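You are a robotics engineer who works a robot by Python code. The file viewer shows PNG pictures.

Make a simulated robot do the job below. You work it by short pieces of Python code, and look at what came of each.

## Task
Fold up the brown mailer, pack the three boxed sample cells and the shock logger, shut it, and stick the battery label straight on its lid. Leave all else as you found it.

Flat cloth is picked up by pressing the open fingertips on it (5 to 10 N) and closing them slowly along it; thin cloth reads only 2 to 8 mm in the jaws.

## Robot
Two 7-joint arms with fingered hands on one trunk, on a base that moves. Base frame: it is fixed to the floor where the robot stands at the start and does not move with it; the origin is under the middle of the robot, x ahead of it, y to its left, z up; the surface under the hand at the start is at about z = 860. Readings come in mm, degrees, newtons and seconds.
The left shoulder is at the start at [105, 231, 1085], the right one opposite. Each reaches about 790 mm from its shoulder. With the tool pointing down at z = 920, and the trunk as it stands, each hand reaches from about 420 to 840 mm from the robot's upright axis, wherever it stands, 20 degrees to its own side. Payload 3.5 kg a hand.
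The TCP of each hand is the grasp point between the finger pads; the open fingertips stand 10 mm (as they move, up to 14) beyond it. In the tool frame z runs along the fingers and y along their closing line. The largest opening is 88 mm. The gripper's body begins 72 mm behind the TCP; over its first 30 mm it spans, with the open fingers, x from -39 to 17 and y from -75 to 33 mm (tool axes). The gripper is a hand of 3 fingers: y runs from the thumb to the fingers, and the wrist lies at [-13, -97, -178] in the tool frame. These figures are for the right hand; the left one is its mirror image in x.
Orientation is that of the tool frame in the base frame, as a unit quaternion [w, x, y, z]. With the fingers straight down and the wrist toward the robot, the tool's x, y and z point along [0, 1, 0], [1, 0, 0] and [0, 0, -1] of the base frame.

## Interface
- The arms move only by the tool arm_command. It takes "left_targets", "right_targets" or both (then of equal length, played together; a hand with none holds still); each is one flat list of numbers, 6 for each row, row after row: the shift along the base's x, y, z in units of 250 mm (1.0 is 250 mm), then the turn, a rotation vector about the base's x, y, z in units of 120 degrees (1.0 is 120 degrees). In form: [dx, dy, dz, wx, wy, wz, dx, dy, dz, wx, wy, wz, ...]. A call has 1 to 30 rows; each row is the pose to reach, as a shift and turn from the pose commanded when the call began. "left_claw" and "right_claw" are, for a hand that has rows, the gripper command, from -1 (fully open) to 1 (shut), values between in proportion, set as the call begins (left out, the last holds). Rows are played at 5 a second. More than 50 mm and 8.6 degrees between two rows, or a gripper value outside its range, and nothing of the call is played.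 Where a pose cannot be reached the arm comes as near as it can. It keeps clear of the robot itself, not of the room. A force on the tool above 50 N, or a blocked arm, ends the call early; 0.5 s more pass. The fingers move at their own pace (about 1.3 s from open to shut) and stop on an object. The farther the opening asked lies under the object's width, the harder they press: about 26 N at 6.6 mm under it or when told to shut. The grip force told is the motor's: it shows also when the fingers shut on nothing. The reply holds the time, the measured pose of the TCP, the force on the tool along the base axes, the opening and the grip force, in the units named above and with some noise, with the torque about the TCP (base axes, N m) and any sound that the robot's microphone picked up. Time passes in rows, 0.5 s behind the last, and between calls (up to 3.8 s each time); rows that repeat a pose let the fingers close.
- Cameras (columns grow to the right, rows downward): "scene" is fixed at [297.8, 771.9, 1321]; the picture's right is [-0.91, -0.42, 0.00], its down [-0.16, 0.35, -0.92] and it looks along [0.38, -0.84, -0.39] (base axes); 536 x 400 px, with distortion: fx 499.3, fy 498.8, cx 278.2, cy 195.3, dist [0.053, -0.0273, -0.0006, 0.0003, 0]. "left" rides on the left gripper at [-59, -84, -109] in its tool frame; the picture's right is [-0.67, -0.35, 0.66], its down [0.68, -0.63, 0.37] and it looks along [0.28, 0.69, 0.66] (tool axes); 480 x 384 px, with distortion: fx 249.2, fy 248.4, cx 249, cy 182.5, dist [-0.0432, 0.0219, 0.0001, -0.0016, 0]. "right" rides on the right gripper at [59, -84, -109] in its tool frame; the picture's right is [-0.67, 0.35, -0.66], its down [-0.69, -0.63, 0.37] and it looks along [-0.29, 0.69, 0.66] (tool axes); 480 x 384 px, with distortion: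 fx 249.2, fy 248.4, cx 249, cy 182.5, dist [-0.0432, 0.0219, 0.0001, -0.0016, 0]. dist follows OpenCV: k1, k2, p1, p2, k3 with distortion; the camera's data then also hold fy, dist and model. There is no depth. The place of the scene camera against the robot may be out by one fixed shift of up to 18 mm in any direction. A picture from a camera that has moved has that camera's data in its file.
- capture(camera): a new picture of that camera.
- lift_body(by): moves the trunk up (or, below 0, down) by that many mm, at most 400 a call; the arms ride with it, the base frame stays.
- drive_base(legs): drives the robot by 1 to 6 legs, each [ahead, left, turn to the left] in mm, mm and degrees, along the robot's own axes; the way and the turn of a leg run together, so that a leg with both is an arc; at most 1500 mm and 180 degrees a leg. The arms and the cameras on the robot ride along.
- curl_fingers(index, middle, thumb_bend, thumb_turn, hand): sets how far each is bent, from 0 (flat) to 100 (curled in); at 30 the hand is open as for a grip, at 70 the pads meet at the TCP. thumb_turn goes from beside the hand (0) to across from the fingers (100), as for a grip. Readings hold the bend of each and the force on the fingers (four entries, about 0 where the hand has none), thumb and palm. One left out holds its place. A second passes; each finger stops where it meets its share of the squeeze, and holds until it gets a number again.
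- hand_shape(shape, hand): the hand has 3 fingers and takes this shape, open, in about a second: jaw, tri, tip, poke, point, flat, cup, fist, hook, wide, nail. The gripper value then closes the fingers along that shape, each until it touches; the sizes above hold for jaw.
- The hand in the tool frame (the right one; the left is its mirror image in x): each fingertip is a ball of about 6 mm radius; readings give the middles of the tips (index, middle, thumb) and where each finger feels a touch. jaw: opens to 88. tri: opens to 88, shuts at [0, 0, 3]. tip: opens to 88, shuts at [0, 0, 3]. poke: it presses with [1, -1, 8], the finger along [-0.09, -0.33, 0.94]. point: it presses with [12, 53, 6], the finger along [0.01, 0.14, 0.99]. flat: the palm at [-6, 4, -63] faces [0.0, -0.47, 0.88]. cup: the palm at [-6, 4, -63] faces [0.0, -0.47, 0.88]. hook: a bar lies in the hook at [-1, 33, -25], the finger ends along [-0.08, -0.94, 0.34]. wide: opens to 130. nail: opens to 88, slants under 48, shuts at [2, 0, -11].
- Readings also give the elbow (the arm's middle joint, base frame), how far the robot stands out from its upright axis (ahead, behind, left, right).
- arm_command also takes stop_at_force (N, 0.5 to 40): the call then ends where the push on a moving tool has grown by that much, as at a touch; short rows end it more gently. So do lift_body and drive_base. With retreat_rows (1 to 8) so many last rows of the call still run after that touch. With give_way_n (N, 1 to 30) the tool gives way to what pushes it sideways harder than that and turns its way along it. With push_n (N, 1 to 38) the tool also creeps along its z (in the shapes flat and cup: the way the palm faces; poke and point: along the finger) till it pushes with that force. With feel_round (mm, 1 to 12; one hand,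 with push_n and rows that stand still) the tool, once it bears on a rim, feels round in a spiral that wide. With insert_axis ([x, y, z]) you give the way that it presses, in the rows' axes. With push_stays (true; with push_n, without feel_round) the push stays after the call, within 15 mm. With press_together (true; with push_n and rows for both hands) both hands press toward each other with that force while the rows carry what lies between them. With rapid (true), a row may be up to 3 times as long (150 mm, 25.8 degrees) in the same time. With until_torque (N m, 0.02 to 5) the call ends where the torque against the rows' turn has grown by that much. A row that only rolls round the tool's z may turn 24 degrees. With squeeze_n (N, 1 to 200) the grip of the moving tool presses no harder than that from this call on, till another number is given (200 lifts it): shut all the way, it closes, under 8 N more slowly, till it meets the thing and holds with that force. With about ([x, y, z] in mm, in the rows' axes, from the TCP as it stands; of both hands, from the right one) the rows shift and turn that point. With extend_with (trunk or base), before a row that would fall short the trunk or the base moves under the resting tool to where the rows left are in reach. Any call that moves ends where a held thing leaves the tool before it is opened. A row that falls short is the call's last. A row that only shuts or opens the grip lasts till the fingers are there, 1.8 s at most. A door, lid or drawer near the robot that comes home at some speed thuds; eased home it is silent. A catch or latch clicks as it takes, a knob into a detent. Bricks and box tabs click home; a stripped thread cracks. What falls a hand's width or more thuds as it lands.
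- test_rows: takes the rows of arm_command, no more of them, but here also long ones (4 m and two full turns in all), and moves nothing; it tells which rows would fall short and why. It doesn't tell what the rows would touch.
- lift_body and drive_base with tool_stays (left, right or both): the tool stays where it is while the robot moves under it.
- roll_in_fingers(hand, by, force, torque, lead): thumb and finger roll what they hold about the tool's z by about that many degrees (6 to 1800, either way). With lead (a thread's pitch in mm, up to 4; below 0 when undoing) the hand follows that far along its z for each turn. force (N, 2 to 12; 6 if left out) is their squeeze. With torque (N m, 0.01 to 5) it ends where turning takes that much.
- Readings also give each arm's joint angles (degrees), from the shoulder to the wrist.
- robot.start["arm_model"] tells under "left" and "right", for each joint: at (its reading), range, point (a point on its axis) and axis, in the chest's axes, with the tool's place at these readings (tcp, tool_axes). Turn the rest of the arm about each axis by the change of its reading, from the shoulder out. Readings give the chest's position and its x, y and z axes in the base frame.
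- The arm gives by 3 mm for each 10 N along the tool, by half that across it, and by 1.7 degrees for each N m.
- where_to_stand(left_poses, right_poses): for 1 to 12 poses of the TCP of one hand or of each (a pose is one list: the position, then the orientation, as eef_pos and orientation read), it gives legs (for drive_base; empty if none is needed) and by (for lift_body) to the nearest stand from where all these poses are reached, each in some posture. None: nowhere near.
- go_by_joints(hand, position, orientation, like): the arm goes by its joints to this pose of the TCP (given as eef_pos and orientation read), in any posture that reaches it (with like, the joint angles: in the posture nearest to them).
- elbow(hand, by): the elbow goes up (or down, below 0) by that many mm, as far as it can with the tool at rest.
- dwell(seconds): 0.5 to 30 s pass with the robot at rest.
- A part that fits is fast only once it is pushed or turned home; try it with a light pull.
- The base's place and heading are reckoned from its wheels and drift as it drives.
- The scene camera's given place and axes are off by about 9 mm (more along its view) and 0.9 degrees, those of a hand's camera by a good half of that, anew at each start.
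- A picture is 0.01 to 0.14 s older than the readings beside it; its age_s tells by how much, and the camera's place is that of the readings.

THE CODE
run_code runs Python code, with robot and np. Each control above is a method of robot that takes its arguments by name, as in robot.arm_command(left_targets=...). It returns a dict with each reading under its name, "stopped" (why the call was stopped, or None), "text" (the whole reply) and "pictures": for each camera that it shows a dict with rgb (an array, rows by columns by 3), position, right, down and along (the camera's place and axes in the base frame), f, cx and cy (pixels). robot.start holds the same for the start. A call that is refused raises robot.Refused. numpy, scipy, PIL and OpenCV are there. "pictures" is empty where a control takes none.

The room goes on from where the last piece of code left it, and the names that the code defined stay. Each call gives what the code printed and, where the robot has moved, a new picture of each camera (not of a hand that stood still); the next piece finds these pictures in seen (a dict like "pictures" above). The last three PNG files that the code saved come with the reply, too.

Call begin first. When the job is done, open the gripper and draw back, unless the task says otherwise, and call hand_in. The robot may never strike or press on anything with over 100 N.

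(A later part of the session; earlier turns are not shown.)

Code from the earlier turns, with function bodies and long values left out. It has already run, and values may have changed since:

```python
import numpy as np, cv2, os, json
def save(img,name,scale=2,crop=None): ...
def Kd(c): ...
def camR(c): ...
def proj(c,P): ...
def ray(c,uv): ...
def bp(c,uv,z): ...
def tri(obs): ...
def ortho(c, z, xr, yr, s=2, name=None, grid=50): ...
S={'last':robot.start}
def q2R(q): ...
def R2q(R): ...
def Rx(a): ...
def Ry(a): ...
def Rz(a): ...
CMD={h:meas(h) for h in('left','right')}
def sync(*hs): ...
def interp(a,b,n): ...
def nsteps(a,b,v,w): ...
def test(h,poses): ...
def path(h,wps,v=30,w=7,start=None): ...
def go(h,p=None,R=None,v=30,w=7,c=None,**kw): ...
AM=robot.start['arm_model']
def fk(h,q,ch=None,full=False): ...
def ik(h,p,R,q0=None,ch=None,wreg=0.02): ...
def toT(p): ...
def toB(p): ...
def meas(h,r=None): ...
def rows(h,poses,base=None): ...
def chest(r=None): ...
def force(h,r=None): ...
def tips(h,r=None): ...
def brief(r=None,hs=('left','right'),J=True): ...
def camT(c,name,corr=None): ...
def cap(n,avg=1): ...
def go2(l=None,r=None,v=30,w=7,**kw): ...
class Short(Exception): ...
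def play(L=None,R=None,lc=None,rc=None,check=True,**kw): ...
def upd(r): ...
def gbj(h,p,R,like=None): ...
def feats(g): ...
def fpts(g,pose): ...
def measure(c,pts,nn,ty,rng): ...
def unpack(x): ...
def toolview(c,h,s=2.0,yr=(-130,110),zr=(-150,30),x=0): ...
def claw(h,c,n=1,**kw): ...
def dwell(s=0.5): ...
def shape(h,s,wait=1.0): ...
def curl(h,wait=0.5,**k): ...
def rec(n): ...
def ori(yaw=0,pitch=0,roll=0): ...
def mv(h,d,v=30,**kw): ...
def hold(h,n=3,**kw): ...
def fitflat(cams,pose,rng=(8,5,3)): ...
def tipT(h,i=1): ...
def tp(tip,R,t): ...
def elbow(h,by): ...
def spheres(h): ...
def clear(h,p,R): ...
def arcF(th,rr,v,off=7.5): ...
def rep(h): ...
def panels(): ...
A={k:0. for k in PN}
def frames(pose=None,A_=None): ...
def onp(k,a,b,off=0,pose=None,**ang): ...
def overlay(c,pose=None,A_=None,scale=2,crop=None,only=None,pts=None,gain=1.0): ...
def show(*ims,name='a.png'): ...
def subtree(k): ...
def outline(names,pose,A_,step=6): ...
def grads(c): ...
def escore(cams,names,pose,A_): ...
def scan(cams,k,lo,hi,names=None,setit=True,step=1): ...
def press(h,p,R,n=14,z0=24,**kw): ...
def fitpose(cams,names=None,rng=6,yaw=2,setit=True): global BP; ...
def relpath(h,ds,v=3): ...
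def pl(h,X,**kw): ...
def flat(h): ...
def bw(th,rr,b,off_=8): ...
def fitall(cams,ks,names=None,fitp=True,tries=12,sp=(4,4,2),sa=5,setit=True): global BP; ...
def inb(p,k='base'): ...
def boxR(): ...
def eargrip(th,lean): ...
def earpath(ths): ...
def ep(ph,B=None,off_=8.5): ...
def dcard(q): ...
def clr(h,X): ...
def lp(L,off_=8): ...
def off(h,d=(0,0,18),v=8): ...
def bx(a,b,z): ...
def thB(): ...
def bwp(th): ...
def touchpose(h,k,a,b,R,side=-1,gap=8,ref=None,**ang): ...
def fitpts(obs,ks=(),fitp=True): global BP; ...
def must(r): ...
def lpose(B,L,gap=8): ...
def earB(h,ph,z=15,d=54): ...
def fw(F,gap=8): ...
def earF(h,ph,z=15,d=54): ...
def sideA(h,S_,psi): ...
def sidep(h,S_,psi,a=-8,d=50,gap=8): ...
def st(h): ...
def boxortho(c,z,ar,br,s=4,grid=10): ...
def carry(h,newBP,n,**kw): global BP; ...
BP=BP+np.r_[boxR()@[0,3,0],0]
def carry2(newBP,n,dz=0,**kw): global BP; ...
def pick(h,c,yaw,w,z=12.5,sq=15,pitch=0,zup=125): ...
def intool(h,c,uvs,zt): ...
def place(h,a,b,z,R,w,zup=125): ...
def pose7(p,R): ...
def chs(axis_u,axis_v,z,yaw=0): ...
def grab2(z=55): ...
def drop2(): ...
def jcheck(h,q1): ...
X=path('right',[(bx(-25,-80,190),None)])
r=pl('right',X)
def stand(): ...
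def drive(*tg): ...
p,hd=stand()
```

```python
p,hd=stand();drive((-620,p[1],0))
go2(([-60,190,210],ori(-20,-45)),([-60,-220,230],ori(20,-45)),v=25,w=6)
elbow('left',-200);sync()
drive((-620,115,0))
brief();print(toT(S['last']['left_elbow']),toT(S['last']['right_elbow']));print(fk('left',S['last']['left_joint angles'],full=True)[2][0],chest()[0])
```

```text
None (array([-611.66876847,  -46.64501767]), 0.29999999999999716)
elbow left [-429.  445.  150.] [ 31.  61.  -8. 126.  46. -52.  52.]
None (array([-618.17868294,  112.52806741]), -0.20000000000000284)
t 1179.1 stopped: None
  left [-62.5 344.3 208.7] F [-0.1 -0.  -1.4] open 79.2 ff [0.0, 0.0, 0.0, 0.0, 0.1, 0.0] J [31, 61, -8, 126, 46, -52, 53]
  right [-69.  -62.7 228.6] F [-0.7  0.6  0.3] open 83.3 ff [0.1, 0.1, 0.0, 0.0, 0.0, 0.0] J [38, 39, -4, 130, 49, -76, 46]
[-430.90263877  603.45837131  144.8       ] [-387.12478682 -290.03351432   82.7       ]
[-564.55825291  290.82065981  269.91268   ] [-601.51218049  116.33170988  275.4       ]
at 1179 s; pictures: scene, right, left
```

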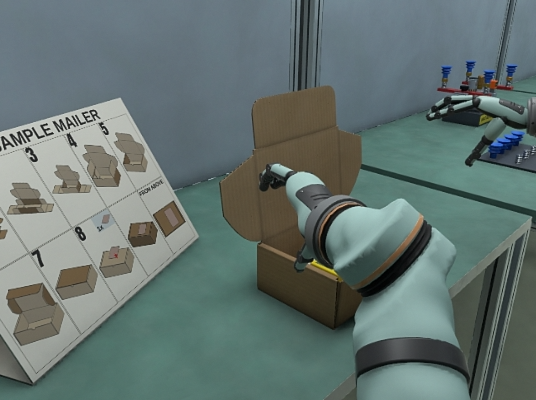

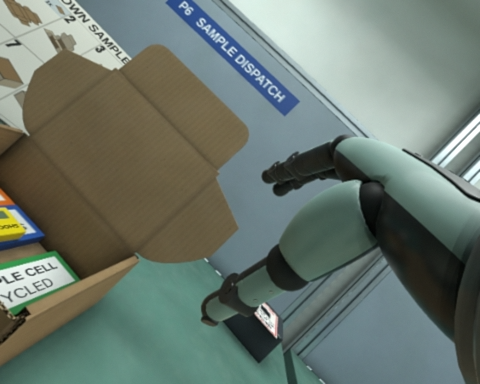

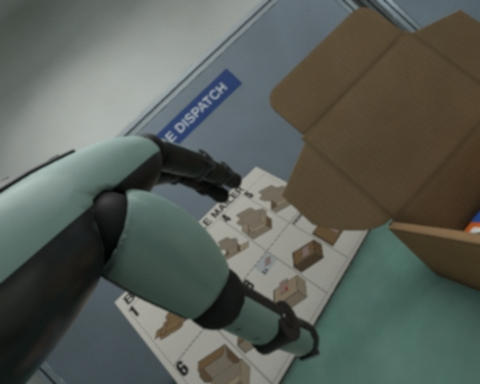

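```python
cl=cap('left',2);cr=cap('right',2)
print(fitall([cl,cr],['Lid','B','T'],['Lid','T','Dl','Dr','B','Sl','Sr'],sp=(6,6,1.5),sa=2))
show(overlay(cl,scale=1.8),overlay(cr,scale=1.8),name='a.png')
shape('right','hook');print(S['last']['right_fingertips'],S['last']['right_bend'],S['last']['right_opening'])
flat('left')
cs=cap('scene',2);show(overlay(cs,scale=2,only=[]),name='b.png')
```

```text
(array([ 18.4, 114.5,   2.5,  -0.2]), {'Lid': -3.3, 'B': 88.4, 'T': -4.7}, np.float64(0.63))
[[6.6, 27.9, -14.4], [-9.2, 31.3, -8.6], [40.8, 41.1, -34.5]] [59.0, 52.0, 75.0, 14.0] 39.9
[[-9.6, 79.5, -19.0], [8.9, 87.3, -15.0], [-89.0, -39.0, -76.6]] [0.0, 0.0, 0.0, 6.0]
at 1191 s; pictures: scene, right, left, a.png, b.png
```

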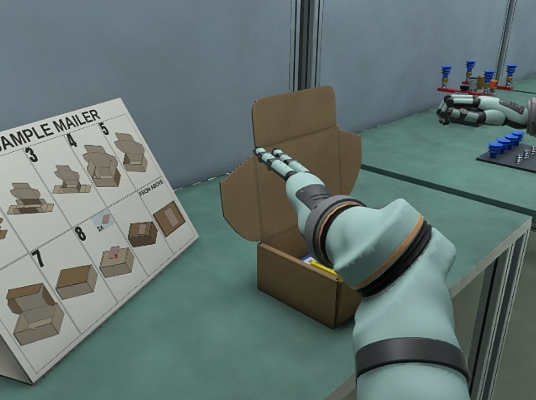

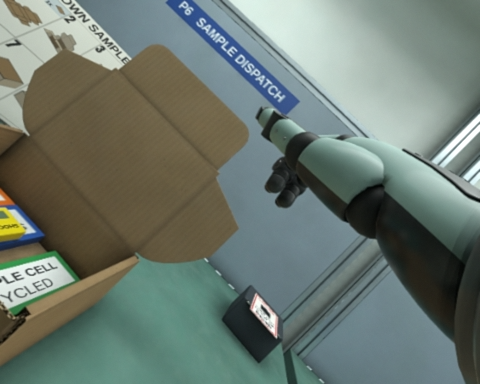

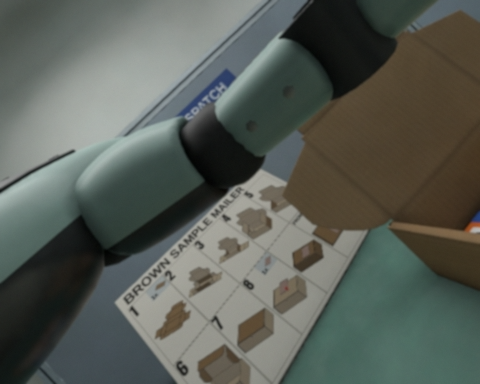

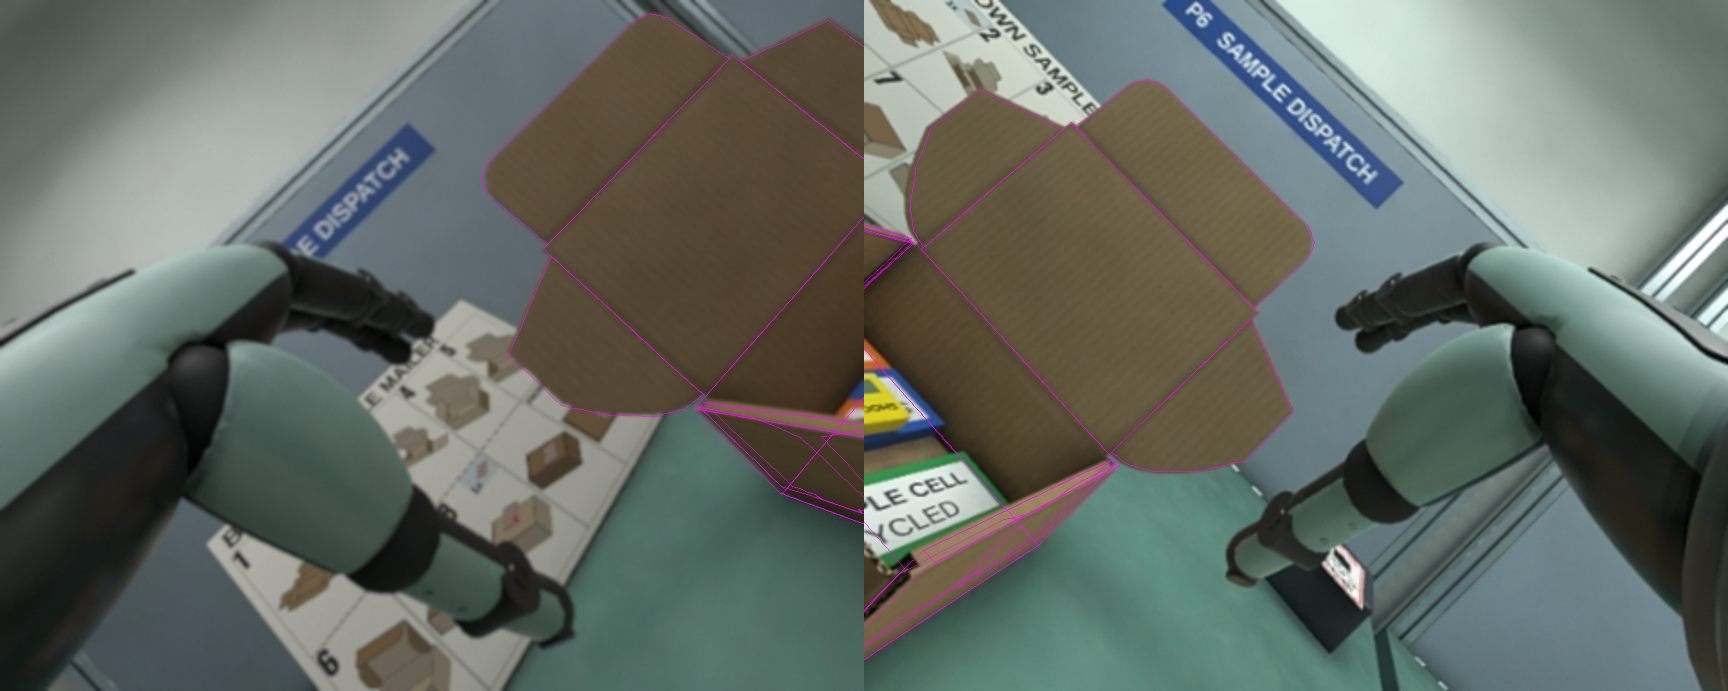

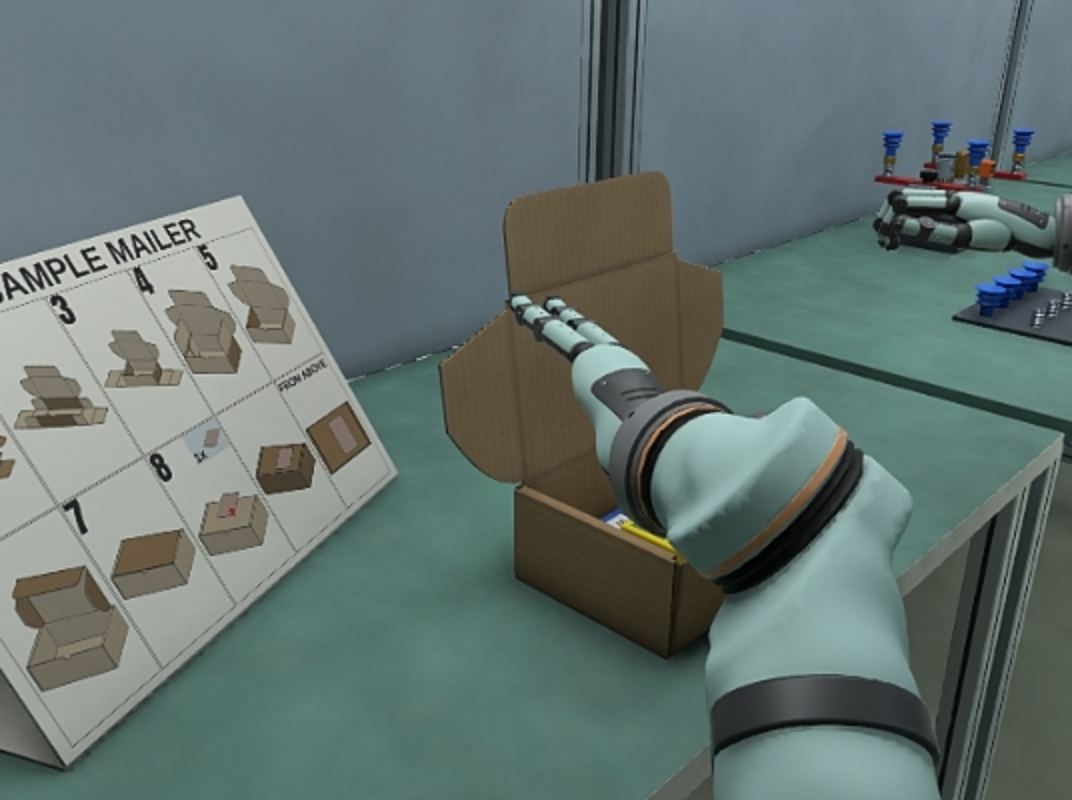

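```python
def crook(h,b=33):
    curl(h,index=b,middle=b,thumb_bend=0,thumb_turn=0,wait=0.5);curl(h,index=b,middle=b,thumb_bend=0,thumb_turn=0,wait=0.5)
    print(S['last'][h+'_fingertips'],S['last'][h+'_bend'])
shape('right','jaw');crook('right')
tR=(tipT('right',0)+tipT('right',1))/2;tL=tipT('left',1)
RR=boxR()@ori(12,-35);RL=boxR()@ori(-25,-50)
L85=95-A['B']
sup=onp('Lid',157+122,-5,7.5,Lid=L85);print('support',inb(sup))
start=onp('T',305.8+62,-5,-20);print('start',inb(start))
XL=path('left',[tp(sup+[-50,30,10],RL,tL),tp(sup,RL,tL)],v=20)
XR=path('right',[tp(start+[-90,-90,60],RR,tR),tp(start+[0,0,45],RR,tR)],v=20)
print(clr('left',XL),clr('right',XR))
for c_,rad in spheres('left'): print(inb(XL[-1][0]+XL[-1][1]@c_).round(),rad)
print(robot.test_rows(left_targets=rows('left',XL))['text']);print(robot.test_rows(right_targets=rows('right',XR))['text'])
```

```text
[[5.2, 46.3, 2.6], [-9.4, 47.4, 4.1], [36.3, -65.2, -12.2]] [33.0, 33.0, 1.0, 71.0]
support [ 60.58625891  -5.         201.44952643]
start [121.59627877  -5.         286.58170006]
('table', [110, 126, 120, 117, 110, 144, 162, 181, 182], 'card', 327) ('table', [250, 265, 250, 258, 263, 268, 283, 299, 300], 'card', 371)
[-133.   10.  129.] 20
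[-127.   34.  141.] 16
[-87.  68. 159.] 40
[-124.   86.  161.] 45
[-158.  102.  164.] 55
[-55.  42. 165.] 22
[-28.  29. 179.] 18
[-12.  10. 189.] 9
[ -3.  26. 190.] 9
every row is in reach
left fingertips at the last pose, as now bent (base frame): [[536.0, 26.0, 1060.0], [555.0, 33.0, 1063.0], [394.0, 51.0, 1006.0]]
every row is in reach
right fingertips at the last pose, as now bent (base frame): [[613.0, 20.0, 1193.0], [612.0, 6.0, 1194.0], [518.0, 63.0, 1142.0]]
at 1197 s; pictures: scene, right
```

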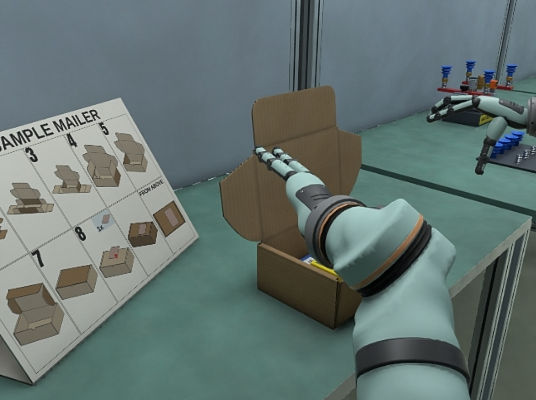

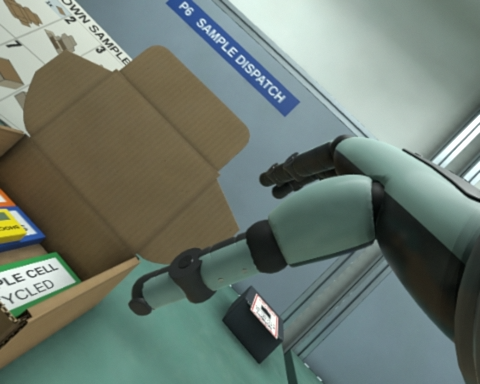

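```python
for i in range(3):
    curl('right',thumb_turn=0,wait=0.5);print(S['last']['right_fingertips'],S['last']['right_bend'],S['last']['right_finger forces'])
    if S['last']['right_bend'][3]<12:break
print(S['last']['text'][-600:])
```

```text
[[5.2, 46.3, 2.6], [-9.4, 47.4, 4.1], [43.9, -63.9, -14.8]] [33.0, 33.0, 5.0, 62.0] [0.1, 0.0, 0.0, 0.0, 0.0, 0.0]
[[5.2, 46.3, 2.6], [-9.4, 47.4, 4.1], [51.7, -64.0, -21.0]] [33.0, 33.0, 0.0, 56.0] [0.0, 0.0, 0.2, 0.0, 0.0, 0.1]
[[5.2, 46.3, 2.6], [-9.4, 47.4, 4.1], [61.4, -60.6, -27.4]] [33.0, 33.0, 0.0, 51.0] [0.0, 0.0, 0.0, 0.0, 0.1, 0.0]
.01]
right_opening: 109.9
right_gripper_force: 0.0
right_shape: fingers
right_bend: [33.0, 33.0, 0.0, 51.0]
right_finger forces: [0.0, 0.0, 0.0, 0.0, 0.1, 0.0]
right_fingertips: [[5.2, 46.3, 2.6], [-9.4, 47.4, 4.1], [61.4, -60.6, -27.4]]
right_joint angles: [38.1, 38.5, -4.2, 129.6, 48.9, -76.5, 46.7]
right_elbow: [-9.3, -190.3, 939.3]
trunk travel left (down, up): [-213.0, 241.0]
robot x, y, heading: [-103.4, 261.7, -19.1]
stands out: [617.0, 247.0, 566.0, 474.0]
chest position: [-86.5, 259.6, 1135.4]
chest axes: [[0.9333, -0.3229, -0.157], [0.3269, 0.9451, -0.0003], [0.1485, -0.051, 0.9876]]
at 1202 s; pictures: scene, right
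```

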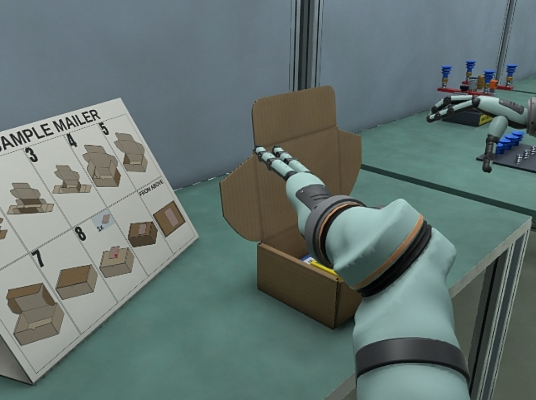

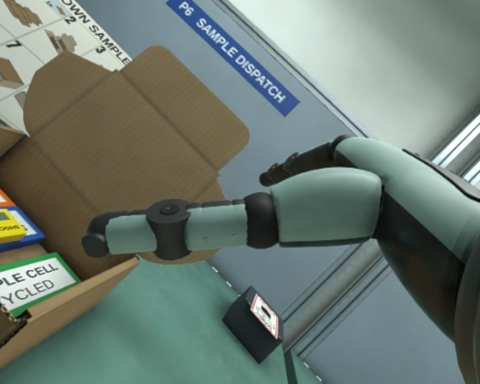

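```python
def crook(h,b=33):
    flat(h)
    for i in range(3):
        curl(h,index=b,middle=b,wait=0.5)
        if min(S['last'][h+'_bend'][:2])>=b-1:break
    print(S['last'][h+'_fingertips'],S['last'][h+'_bend'])
crook('right');sync()
tR=(tipT('right',0)+tipT('right',1))/2;tL=tipT('left',1)
XL=path('left',[tp(sup+[-50,30,10],RL,tL),tp(sup,RL,tL)],v=20)
XR=path('right',[tp(start+[-90,-90,60],RR,tR),tp(start+[0,0,45],RR,tR)],v=20)
pl('left',XL);pl('right',XR);dwell();st('left');st('right')
must(go('right',*tp(start,RR,tR),v=8,stop_at_force=3));st('right')
cs=cap('scene',2);show(overlay(cs,scale=3,crop=(180,40,500,340),only=[]),name='a.png')
```

```text
[[10.3, 80.5, -20.9], [-10.2, 89.0, -17.2], [90.4, -15.7, -62.8]] [0.0, 0.0, 33.0, 3.0]
[[4.5, 42.5, 3.6], [-8.6, 50.5, 3.9], [90.3, -38.3, -77.5]] [36.0, 29.0, 0.0, 3.0]
left [[45.1, -15.6, 202.1], [61.6, -2.1, 203.1], [-97.3, -39.0, 144.2]] F [ 0.2 -0.7  0.7] [0.0, 0.0, 0.0, 0.1, 0.0, 0.0] [0.0, 0.0, 0.0, 4.0] []
right [[118.9, 0.7, 331.4], [125.7, -11.9, 333.5], [-12.0, 59.4, 349.9]] F [0.5 0.6 0.3] [0.0, 0.0, 0.1, 0.0, 0.0, 0.1] [33.0, 29.0, 0.0, 3.0] []
STOPPED stopped in row 6 (right hand): the force on the tool changed by as much as was asked; the commanded pose now lies on the row's line, as far along as the tool got
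t 1223.2 stopped: stopped in row 6 (right hand): the force on the tool changed by as much as was asked; the commanded pose now lies on the row's line, as far along as the tool got
  left [ 34.9 122.7 124.4] F [-1.   0.1 -0.4] open 140.1 ff [0.1, 0.0, 0.1, 0.0, 0.1, 0.0] J [49, 21, -30, 95, 7, -42, 50]
  right [100.4 100.2 270.7] F [-0.  -0.2 -0.5] open 128.7 ff [0.1, 0.0, 0.0, 0.0, 0.0, 0.0] J [80, 18, -25, 75, 34, -77, 56]
  >> stopped in row 6 (right hand): the force on the tool changed by as much as was asked; the commanded pose now lies on the row's line, as far along as the tool got
Traceback (most recent call last):
  File "code137", line 12, in <module>
    must(go('right',*tp(start,RR,tR),v=8,stop_at_force=3));st('right')
    ~~~~^^^^^^^^^^^^^^^^^^^^^^^^^^^^^^^^^^^^^^^^^^^^^^^^^^
  File "code63", line 3, in must
    if r['stopped']: brief(r);raise Short('force stop')
                              ^^^^^^^^^^^^^^^^^^^^^^^^^
Short: force stop
at 1223 s; pictures: scene, right, left
```

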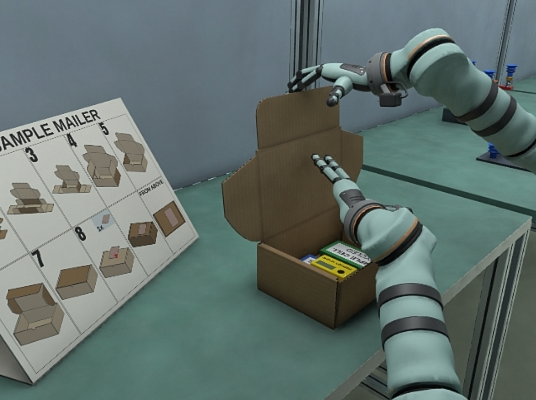

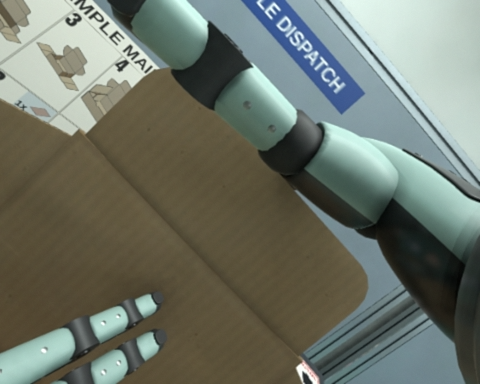

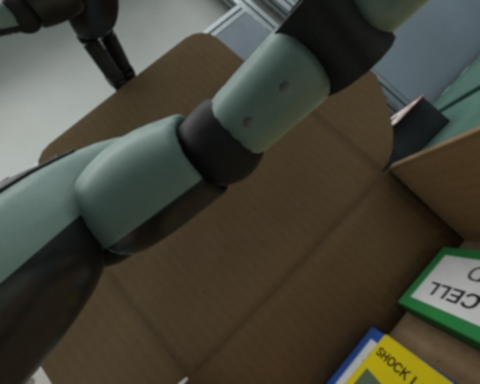

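```python
st('right');cl=cap('left',2);cr=cap('right',2);cs=cap('scene',3)
print(fitall([cl,cr],['Lid','T'],['Lid','T','Dl','Dr'],fitp=False,sa=4))
print(inb(onp('T',381.7,0)))
show(overlay(cl,scale=1.6),overlay(cr,scale=1.6),name='a.png')
show(overlay(cs,scale=4,crop=(200,30,420,250),only=[],gain=1.3),name='b.png')
```

```text
right [[119.1, 0.5, 293.1], [126.5, -13.3, 295.2], [-11.0, 58.2, 311.6]] F [-0.  -0.2 -0.5] [0.1, 0.0, 0.0, 0.0, 0.0, 0.0] [33.0, 29.0, 0.0, 3.0] []
(array([ 18.4, 114.5,   2.5,  -0.2]), {'Lid': -0.5, 'T': -5.6}, np.float64(0.42))
[9.44115734e+01 1.39971939e-15 3.04472096e+02]
at 1223 s; pictures: a.png, b.png
```

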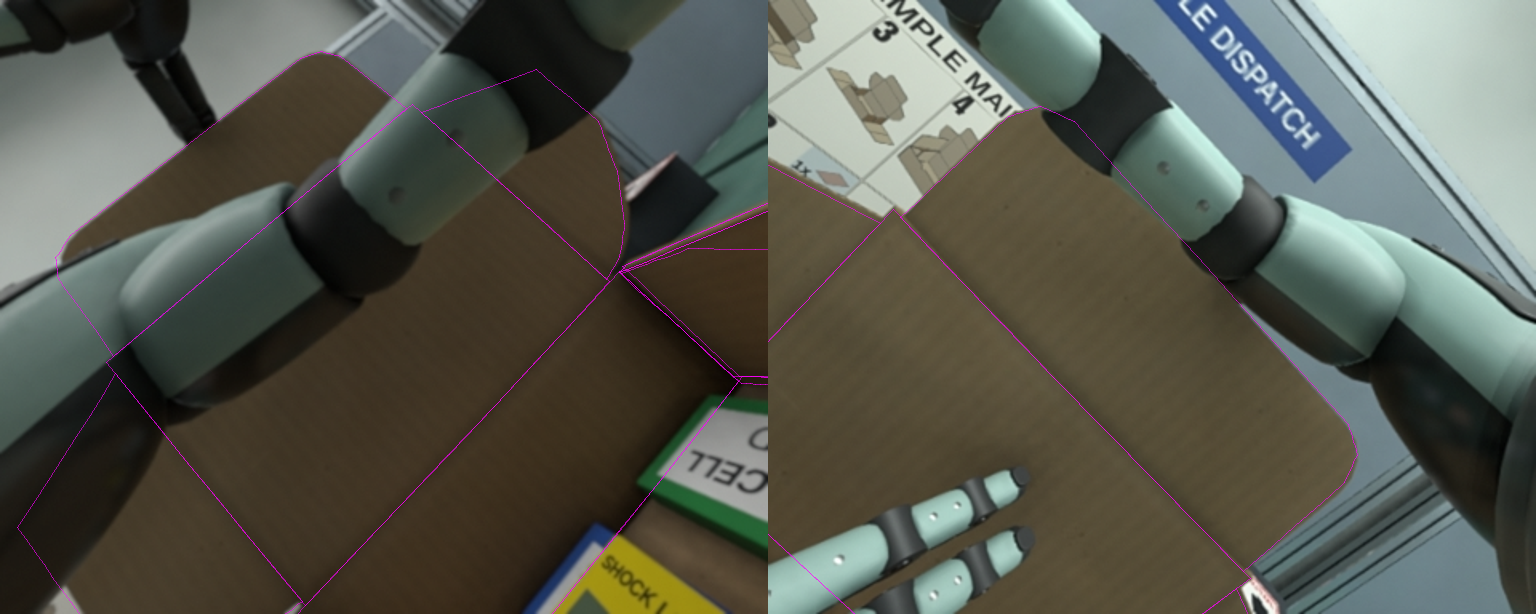

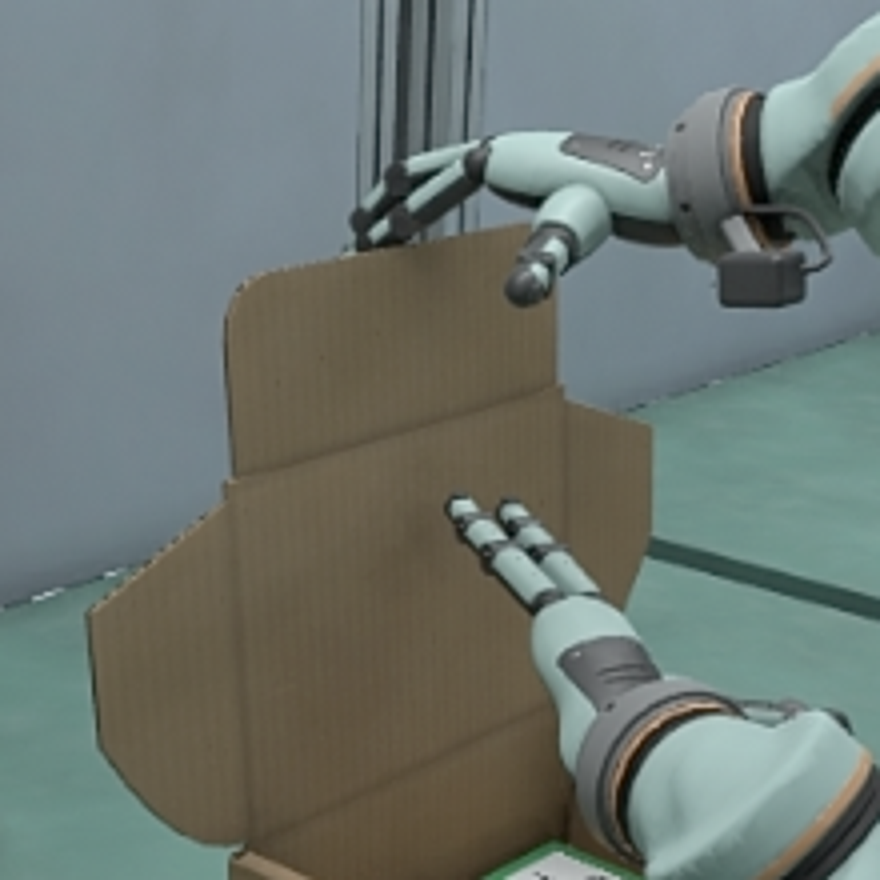

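```python
off('right',(8,0,35),10)
for i in range(3):
    curl('right',index=54,middle=56,wait=0.5)
print(S['last']['right_fingertips'],S['last']['right_bend']);sync()
tR=(tipT('right',0)+tipT('right',1))/2
RR=boxR()@ori(5,-25)
start=onp('T',305.8+62,-5,-24);print(inb(start))
go('right',*tp(start+[0,0,40],RR,tR),v=15);dwell()
must(go('right',*tp(start,RR,tR),v=8,stop_at_force=3));st('right');brief()
cs=cap('scene',3);show(overlay(cs,scale=4,crop=(200,10,420,230),only=[],gain=1.3),name='b.png')
```

```text
[[4.5, 27.6, 4.8], [-10.1, 22.5, 3.8], [90.3, -38.3, -77.5]] [49.0, 55.0, 0.0, 3.0]
[116.31584284  -5.         287.45995407]
right [[115.6, 2.4, 289.1], [112.7, -13.0, 288.0], [14.6, 79.5, 334.8]] F [ 0.  -0.6  0.5] [0.0, 0.0, 0.0, 0.0, 0.0, 0.0] [49.0, 55.0, 0.0, 3.0] []
t 1233.0 stopped: None
  left [ 35.  123.  124.5] F [-0.2 -0.7 -0.2] open 140.1 ff [0.1, 0.0, 0.1, 0.1, 0.0, 0.0] J [49, 21, -30, 95, 7, -42, 50]
  right [108.4 109.4 282.7] F [ 0.  -0.6  0.5] open 119.6 ff [0.0, 0.0, 0.0, 0.0, 0.0, 0.0] J [90, 13, -23, 60, 37, -88, 60]
at 1233 s; pictures: scene, right, b.png
```

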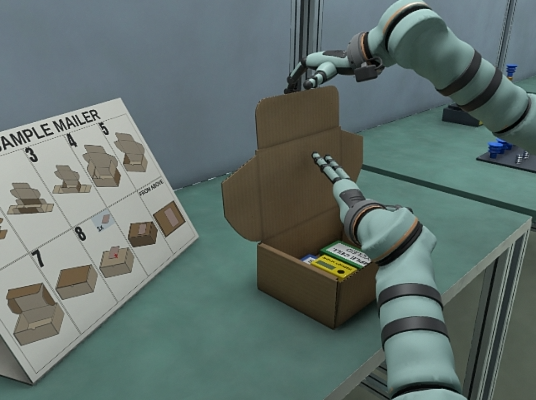

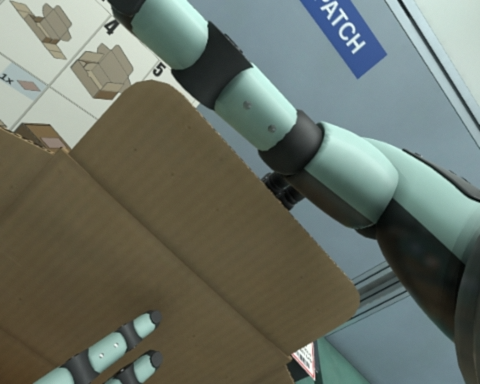

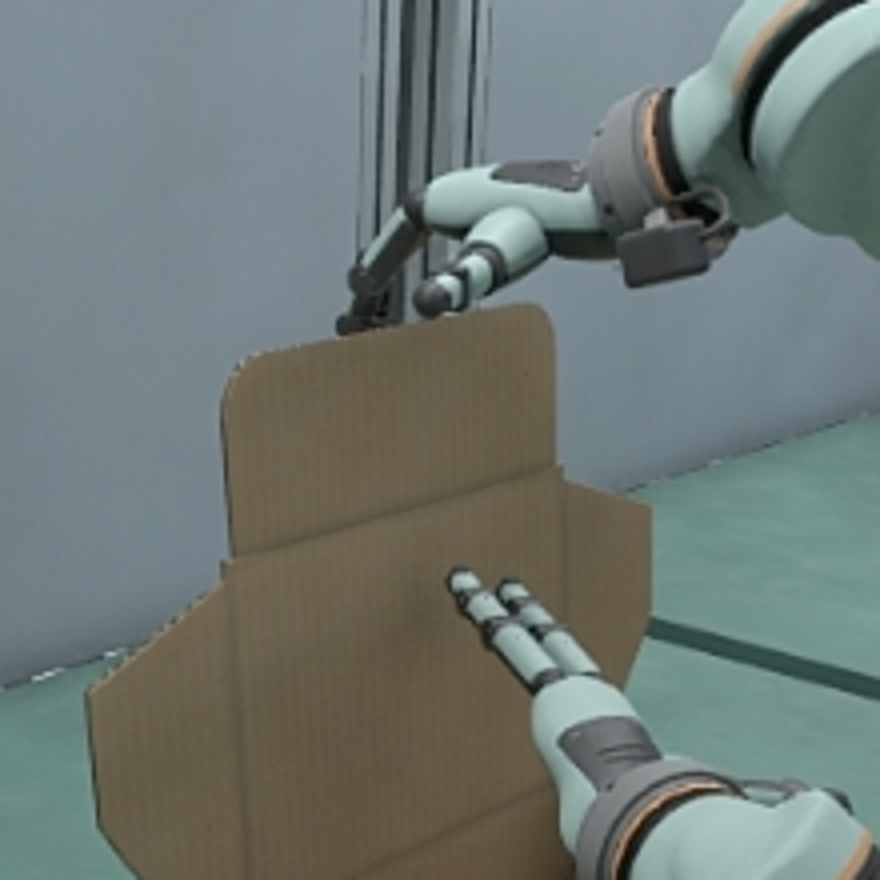

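```python
def tuckpt(T_,d=63,Lid=None,b=-5,off_=-7.5): return onp('T',305.8+d,b,off_,Lid=L85 if Lid is None else Lid,T=T_)
for seg in([0,10,20],[30,40,50]):
    X=path('right',[tp(tuckpt(t),RR,tR) for t in seg],v=7)
    r=pl('right',X,stop_at_force=9);st('left');st('right')
    if r['stopped']:break
cl=cap('left',2);cr=cap('right',2);cs=cap('scene',3)
A['Lid']=L85;A['T']=48
show(overlay(cl,scale=1.6),overlay(cr,scale=1.6),name='a.png')
show(overlay(cs,scale=3,crop=(200,30,460,340),only=[],gain=1.3),name='b.png')
```

```text
left [[41.8, -16.9, 200.4], [56.3, -2.7, 207.9], [-100.0, -40.0, 141.3]] F [-4.8 -0.6 -2.5] [0.0, 4.8, 0.0, 0.0, 0.0, 0.0] [0.0, 0.0, 0.0, 4.0] []
right [[46.0, 2.4, 289.5], [46.3, -9.9, 289.4], [-54.8, 79.9, 335.3]] F [3.5 0.2 0.2] [0.4, 3.3, 0.0, 0.0, 0.1, 0.0] [50.0, 52.0, 0.0, 3.0] []
left [[41.6, -15.8, 200.4], [57.8, -2.4, 204.7], [-100.2, -38.6, 140.9]] F [-5.7 -0.8 -3.3] [0.1, 6.2, 0.0, 0.0, 0.1, 0.0] [0.0, 0.0, 0.0, 4.0] []
right [[19.7, 1.7, 272.8], [18.2, -10.7, 274.4], [-83.1, 79.8, 319.2]] F [4.  0.9 2.5] [1.2, 3.4, 0.0, 0.0, 0.1, 0.0] [49.0, 51.0, 0.0, 3.0] []
at 1238 s; pictures: scene, right, a.png, b.png
```

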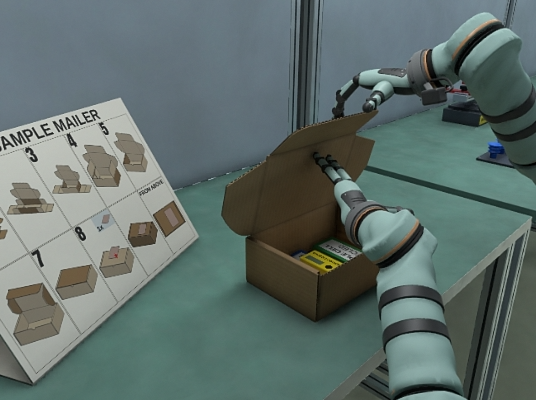

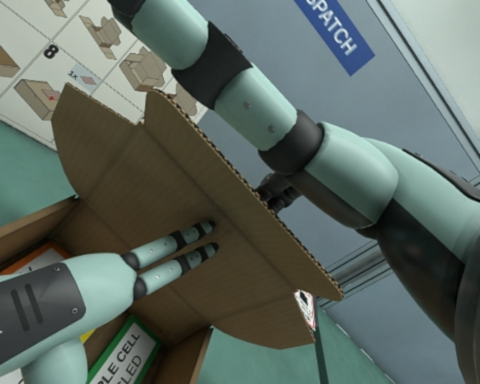

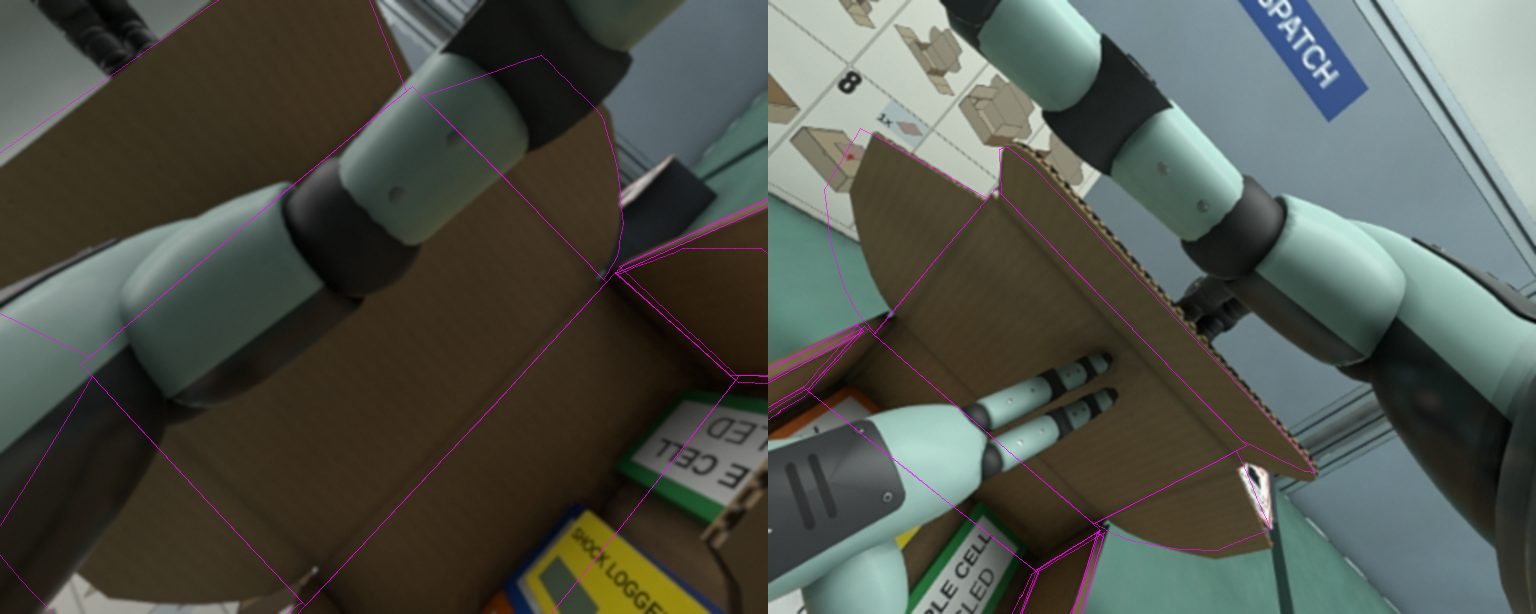

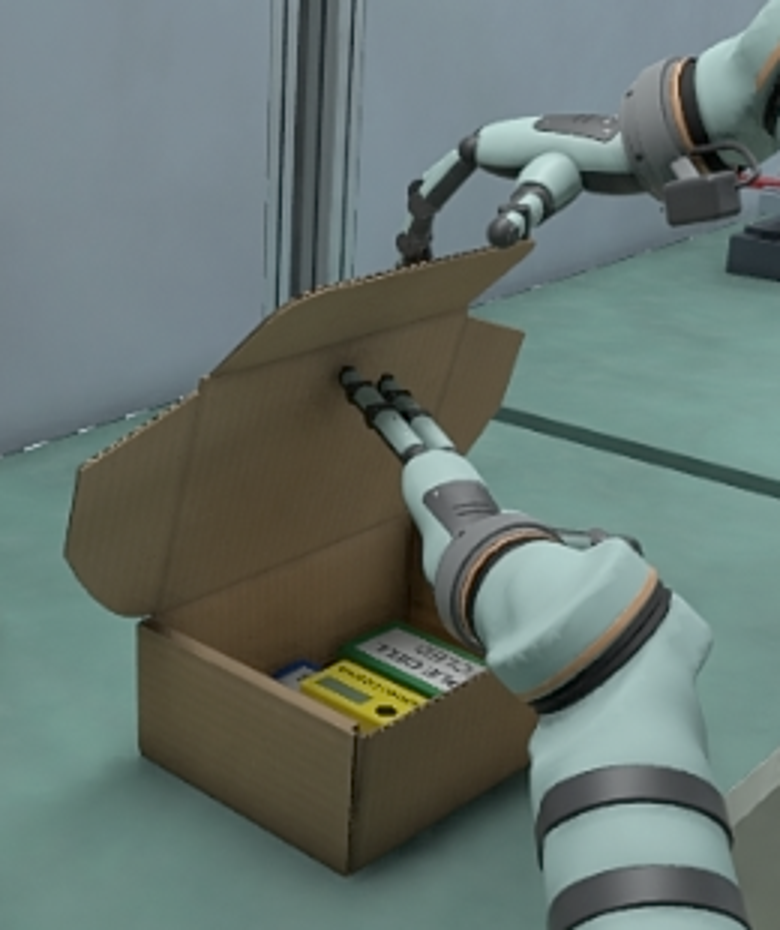

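```python
BP=BP+[10,0,0,-4];A['Lid']=11;A['T']=42
print(fitall([cl,cr],['Lid','T','B'],['Lid','T','Dl','Dr','B','Sl','Sr','Pl','Pr'],sp=(5,3,2),sa=3))
show(overlay(cl,scale=1.6),overlay(cr,scale=1.6),name='a.png')
st('left');st('right');print(inb(onp('T',305.8,0)),inb(onp('T',381.7,0)))
```

```text
(array([ 31.5, 115.8,   2.5,  -3.5]), {'Lid': 15.4, 'T': 38.6, 'B': 86.4}, np.float64(0.46))
left [[29.5, -15.4, 200.4], [44.9, -1.1, 204.7], [-110.7, -46.5, 140.9]] F [-5.6 -1.1 -3.3] [0.1, 6.2, 0.0, 0.0, 0.1, 0.0] [0.0, 0.0, 0.0, 4.0] []
right [[6.6, 0.8, 272.8], [5.8, -11.7, 274.4], [-100.6, 72.7, 319.2]] F [4.  1.1 2.5] [1.2, 3.4, 0.0, 0.0, 0.1, 0.0] [49.0, 51.0, 0.0, 3.0] []
[5.10148111e+01 1.85676167e-14 2.26090031e+02] [-7.43742335e+00  1.84113438e-14  2.74506415e+02]
at 1238 s; pictures: a.png
```

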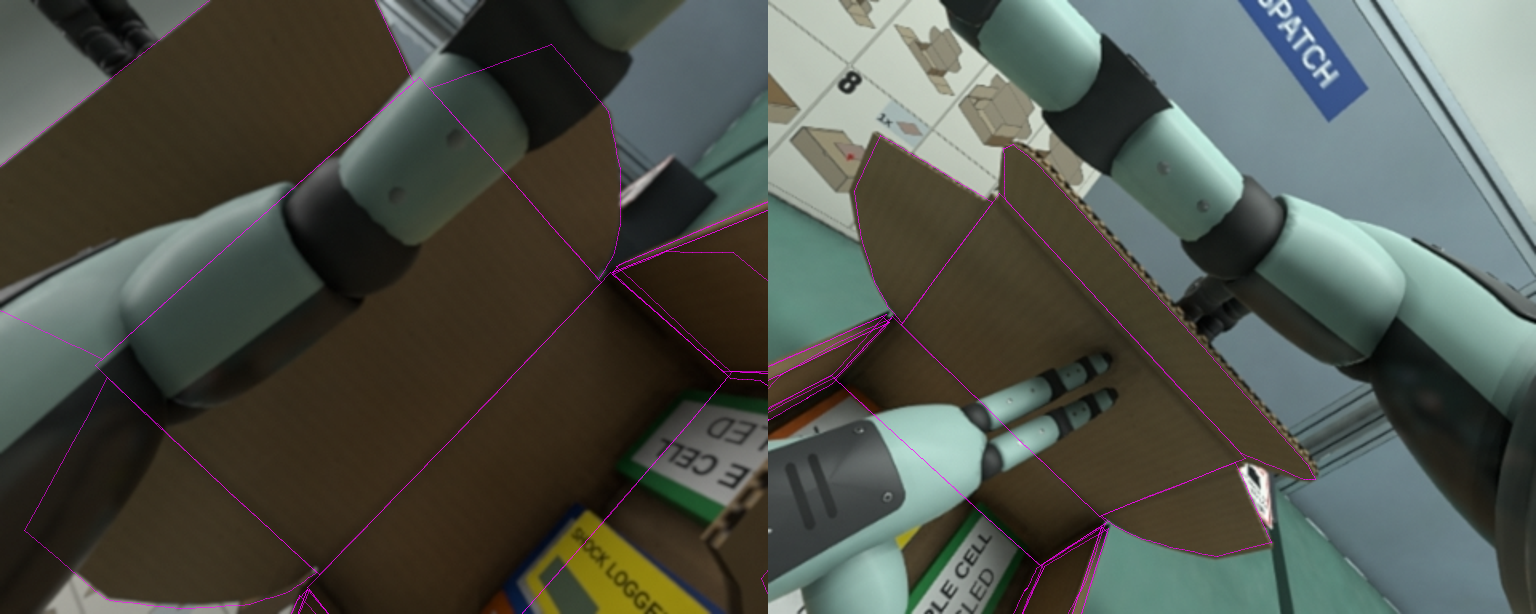

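```python
L85=A['Lid']
for seg in([50,60,70],[80,91]):
    X=path('right',[tp(tuckpt(t),RR,tR) for t in seg],v=7)
    r=pl('right',X,stop_at_force=6);st('left');st('right')
    if r['stopped']:break
cl=cap('left',2);cr=cap('right',2);cs=cap('scene',3)
A['T']=86
print(fitall([cl,cr],['Lid','T'],['Lid','T','Dl','Dr','B','Sl','Sr','Pl','Pr'],sp=(2,2,1),sa=3))
show(overlay(cl,scale=1.6),overlay(cr,scale=1.6),name='a.png')
```

```text
left [[30.5, -15.0, 200.3], [45.9, -0.7, 204.5], [-110.0, -46.5, 141.7]] F [-3.1 -0.2 -3.1] [0.0, 3.6, 0.0, 0.0, 0.0, 0.1] [0.0, 0.0, 0.0, 4.0] []
right [[-11.5, 1.2, 245.1], [-9.8, -10.7, 245.8], [-117.2, 74.2, 290.5]] F [ 1.  -0.9  4.3] [0.4, 3.8, 0.0, 0.0, 0.0, 0.1] [50.0, 51.0, 0.0, 3.0] []
left [[30.9, -16.0, 201.3], [44.2, -1.0, 206.1], [-109.6, -47.5, 142.7]] F [-1.8 -0.6 -2.8] [0.0, 2.4, 0.0, 0.0, 0.0, 0.0] [0.0, 0.0, 0.0, 4.0] []
right [[-13.4, 0.6, 222.0], [-10.2, -10.9, 222.1], [-118.9, 73.6, 268.1]] F [0.1 0.2 5. ] [0.1, 3.8, 0.0, 0.0, 0.1, 0.0] [51.0, 49.0, 0.0, 3.0] []
(array([ 34.2, 115.3,   2.5,  -3.3]), {'Lid': 16.6, 'T': 88.0}, np.float64(0.57))
at 1241 s; pictures: scene, right, a.png
```

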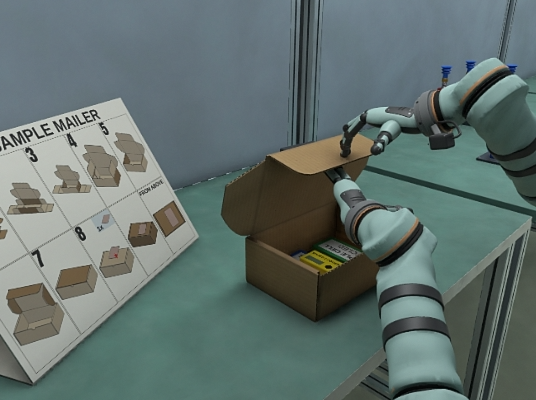

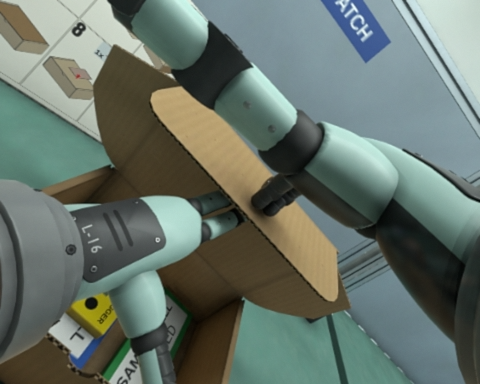

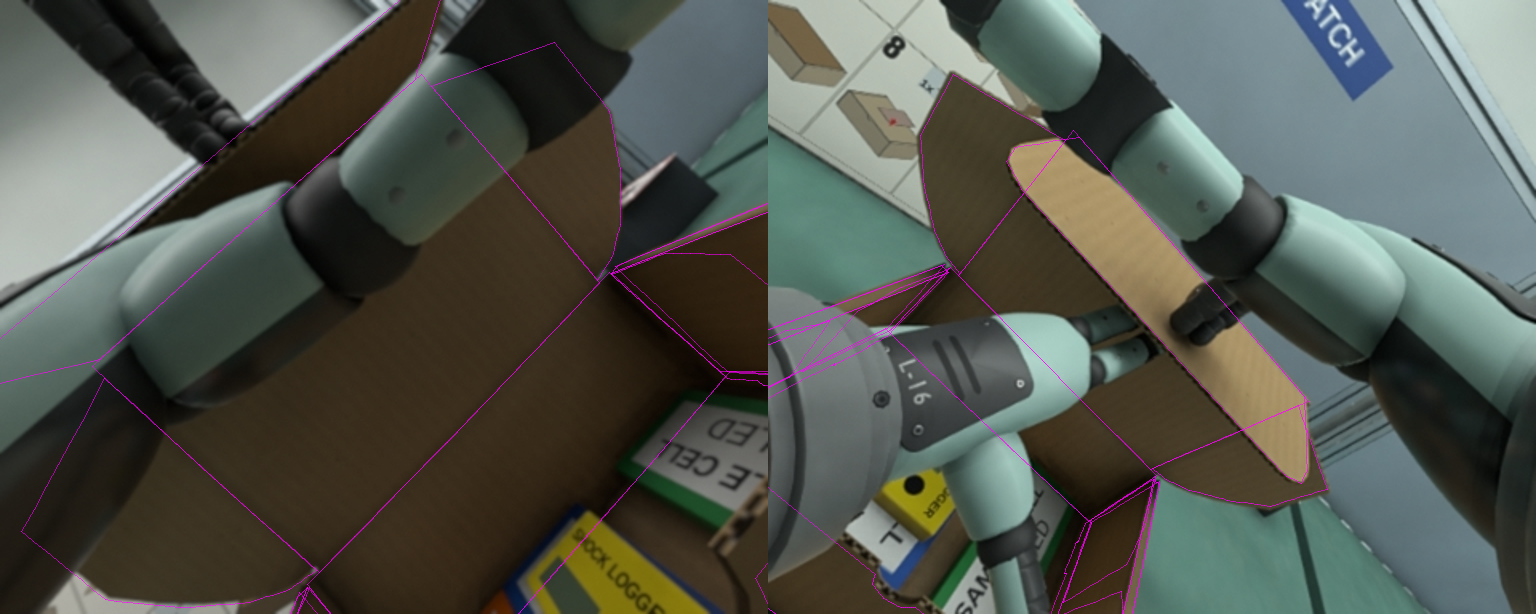

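```python
off('right',(0,0,45),8);off('right',(-20,0,50),12)
go('left',CMD['left'][0]+[-70,30,0],v=15)
go2(([-50,330,215],ori(-20,-45)),([-50,-90,260],ori(15,-40)),v=25)
shape('right','jaw',0.5);shape('left','jaw');sync()
cl=cap('left',2);cr=cap('right',2)
A['Lid']=3;A['T']=52
print(fitall([cl,cr],['Lid','T','B'],['Lid','T','Dl','Dr','B','Sl','Sr','Pl','Pr'],sp=(2,2,1),sa=5))
show(overlay(cl,scale=1.6),overlay(cr,scale=1.6),name='a.png')
```

```text
(array([ 44.9, 114.6,   2.5,  -3.3]), {'Lid': 4.5, 'T': 50.4, 'B': 89.6}, np.float64(0.57))
at 1253 s; pictures: scene, right, left, a.png
```

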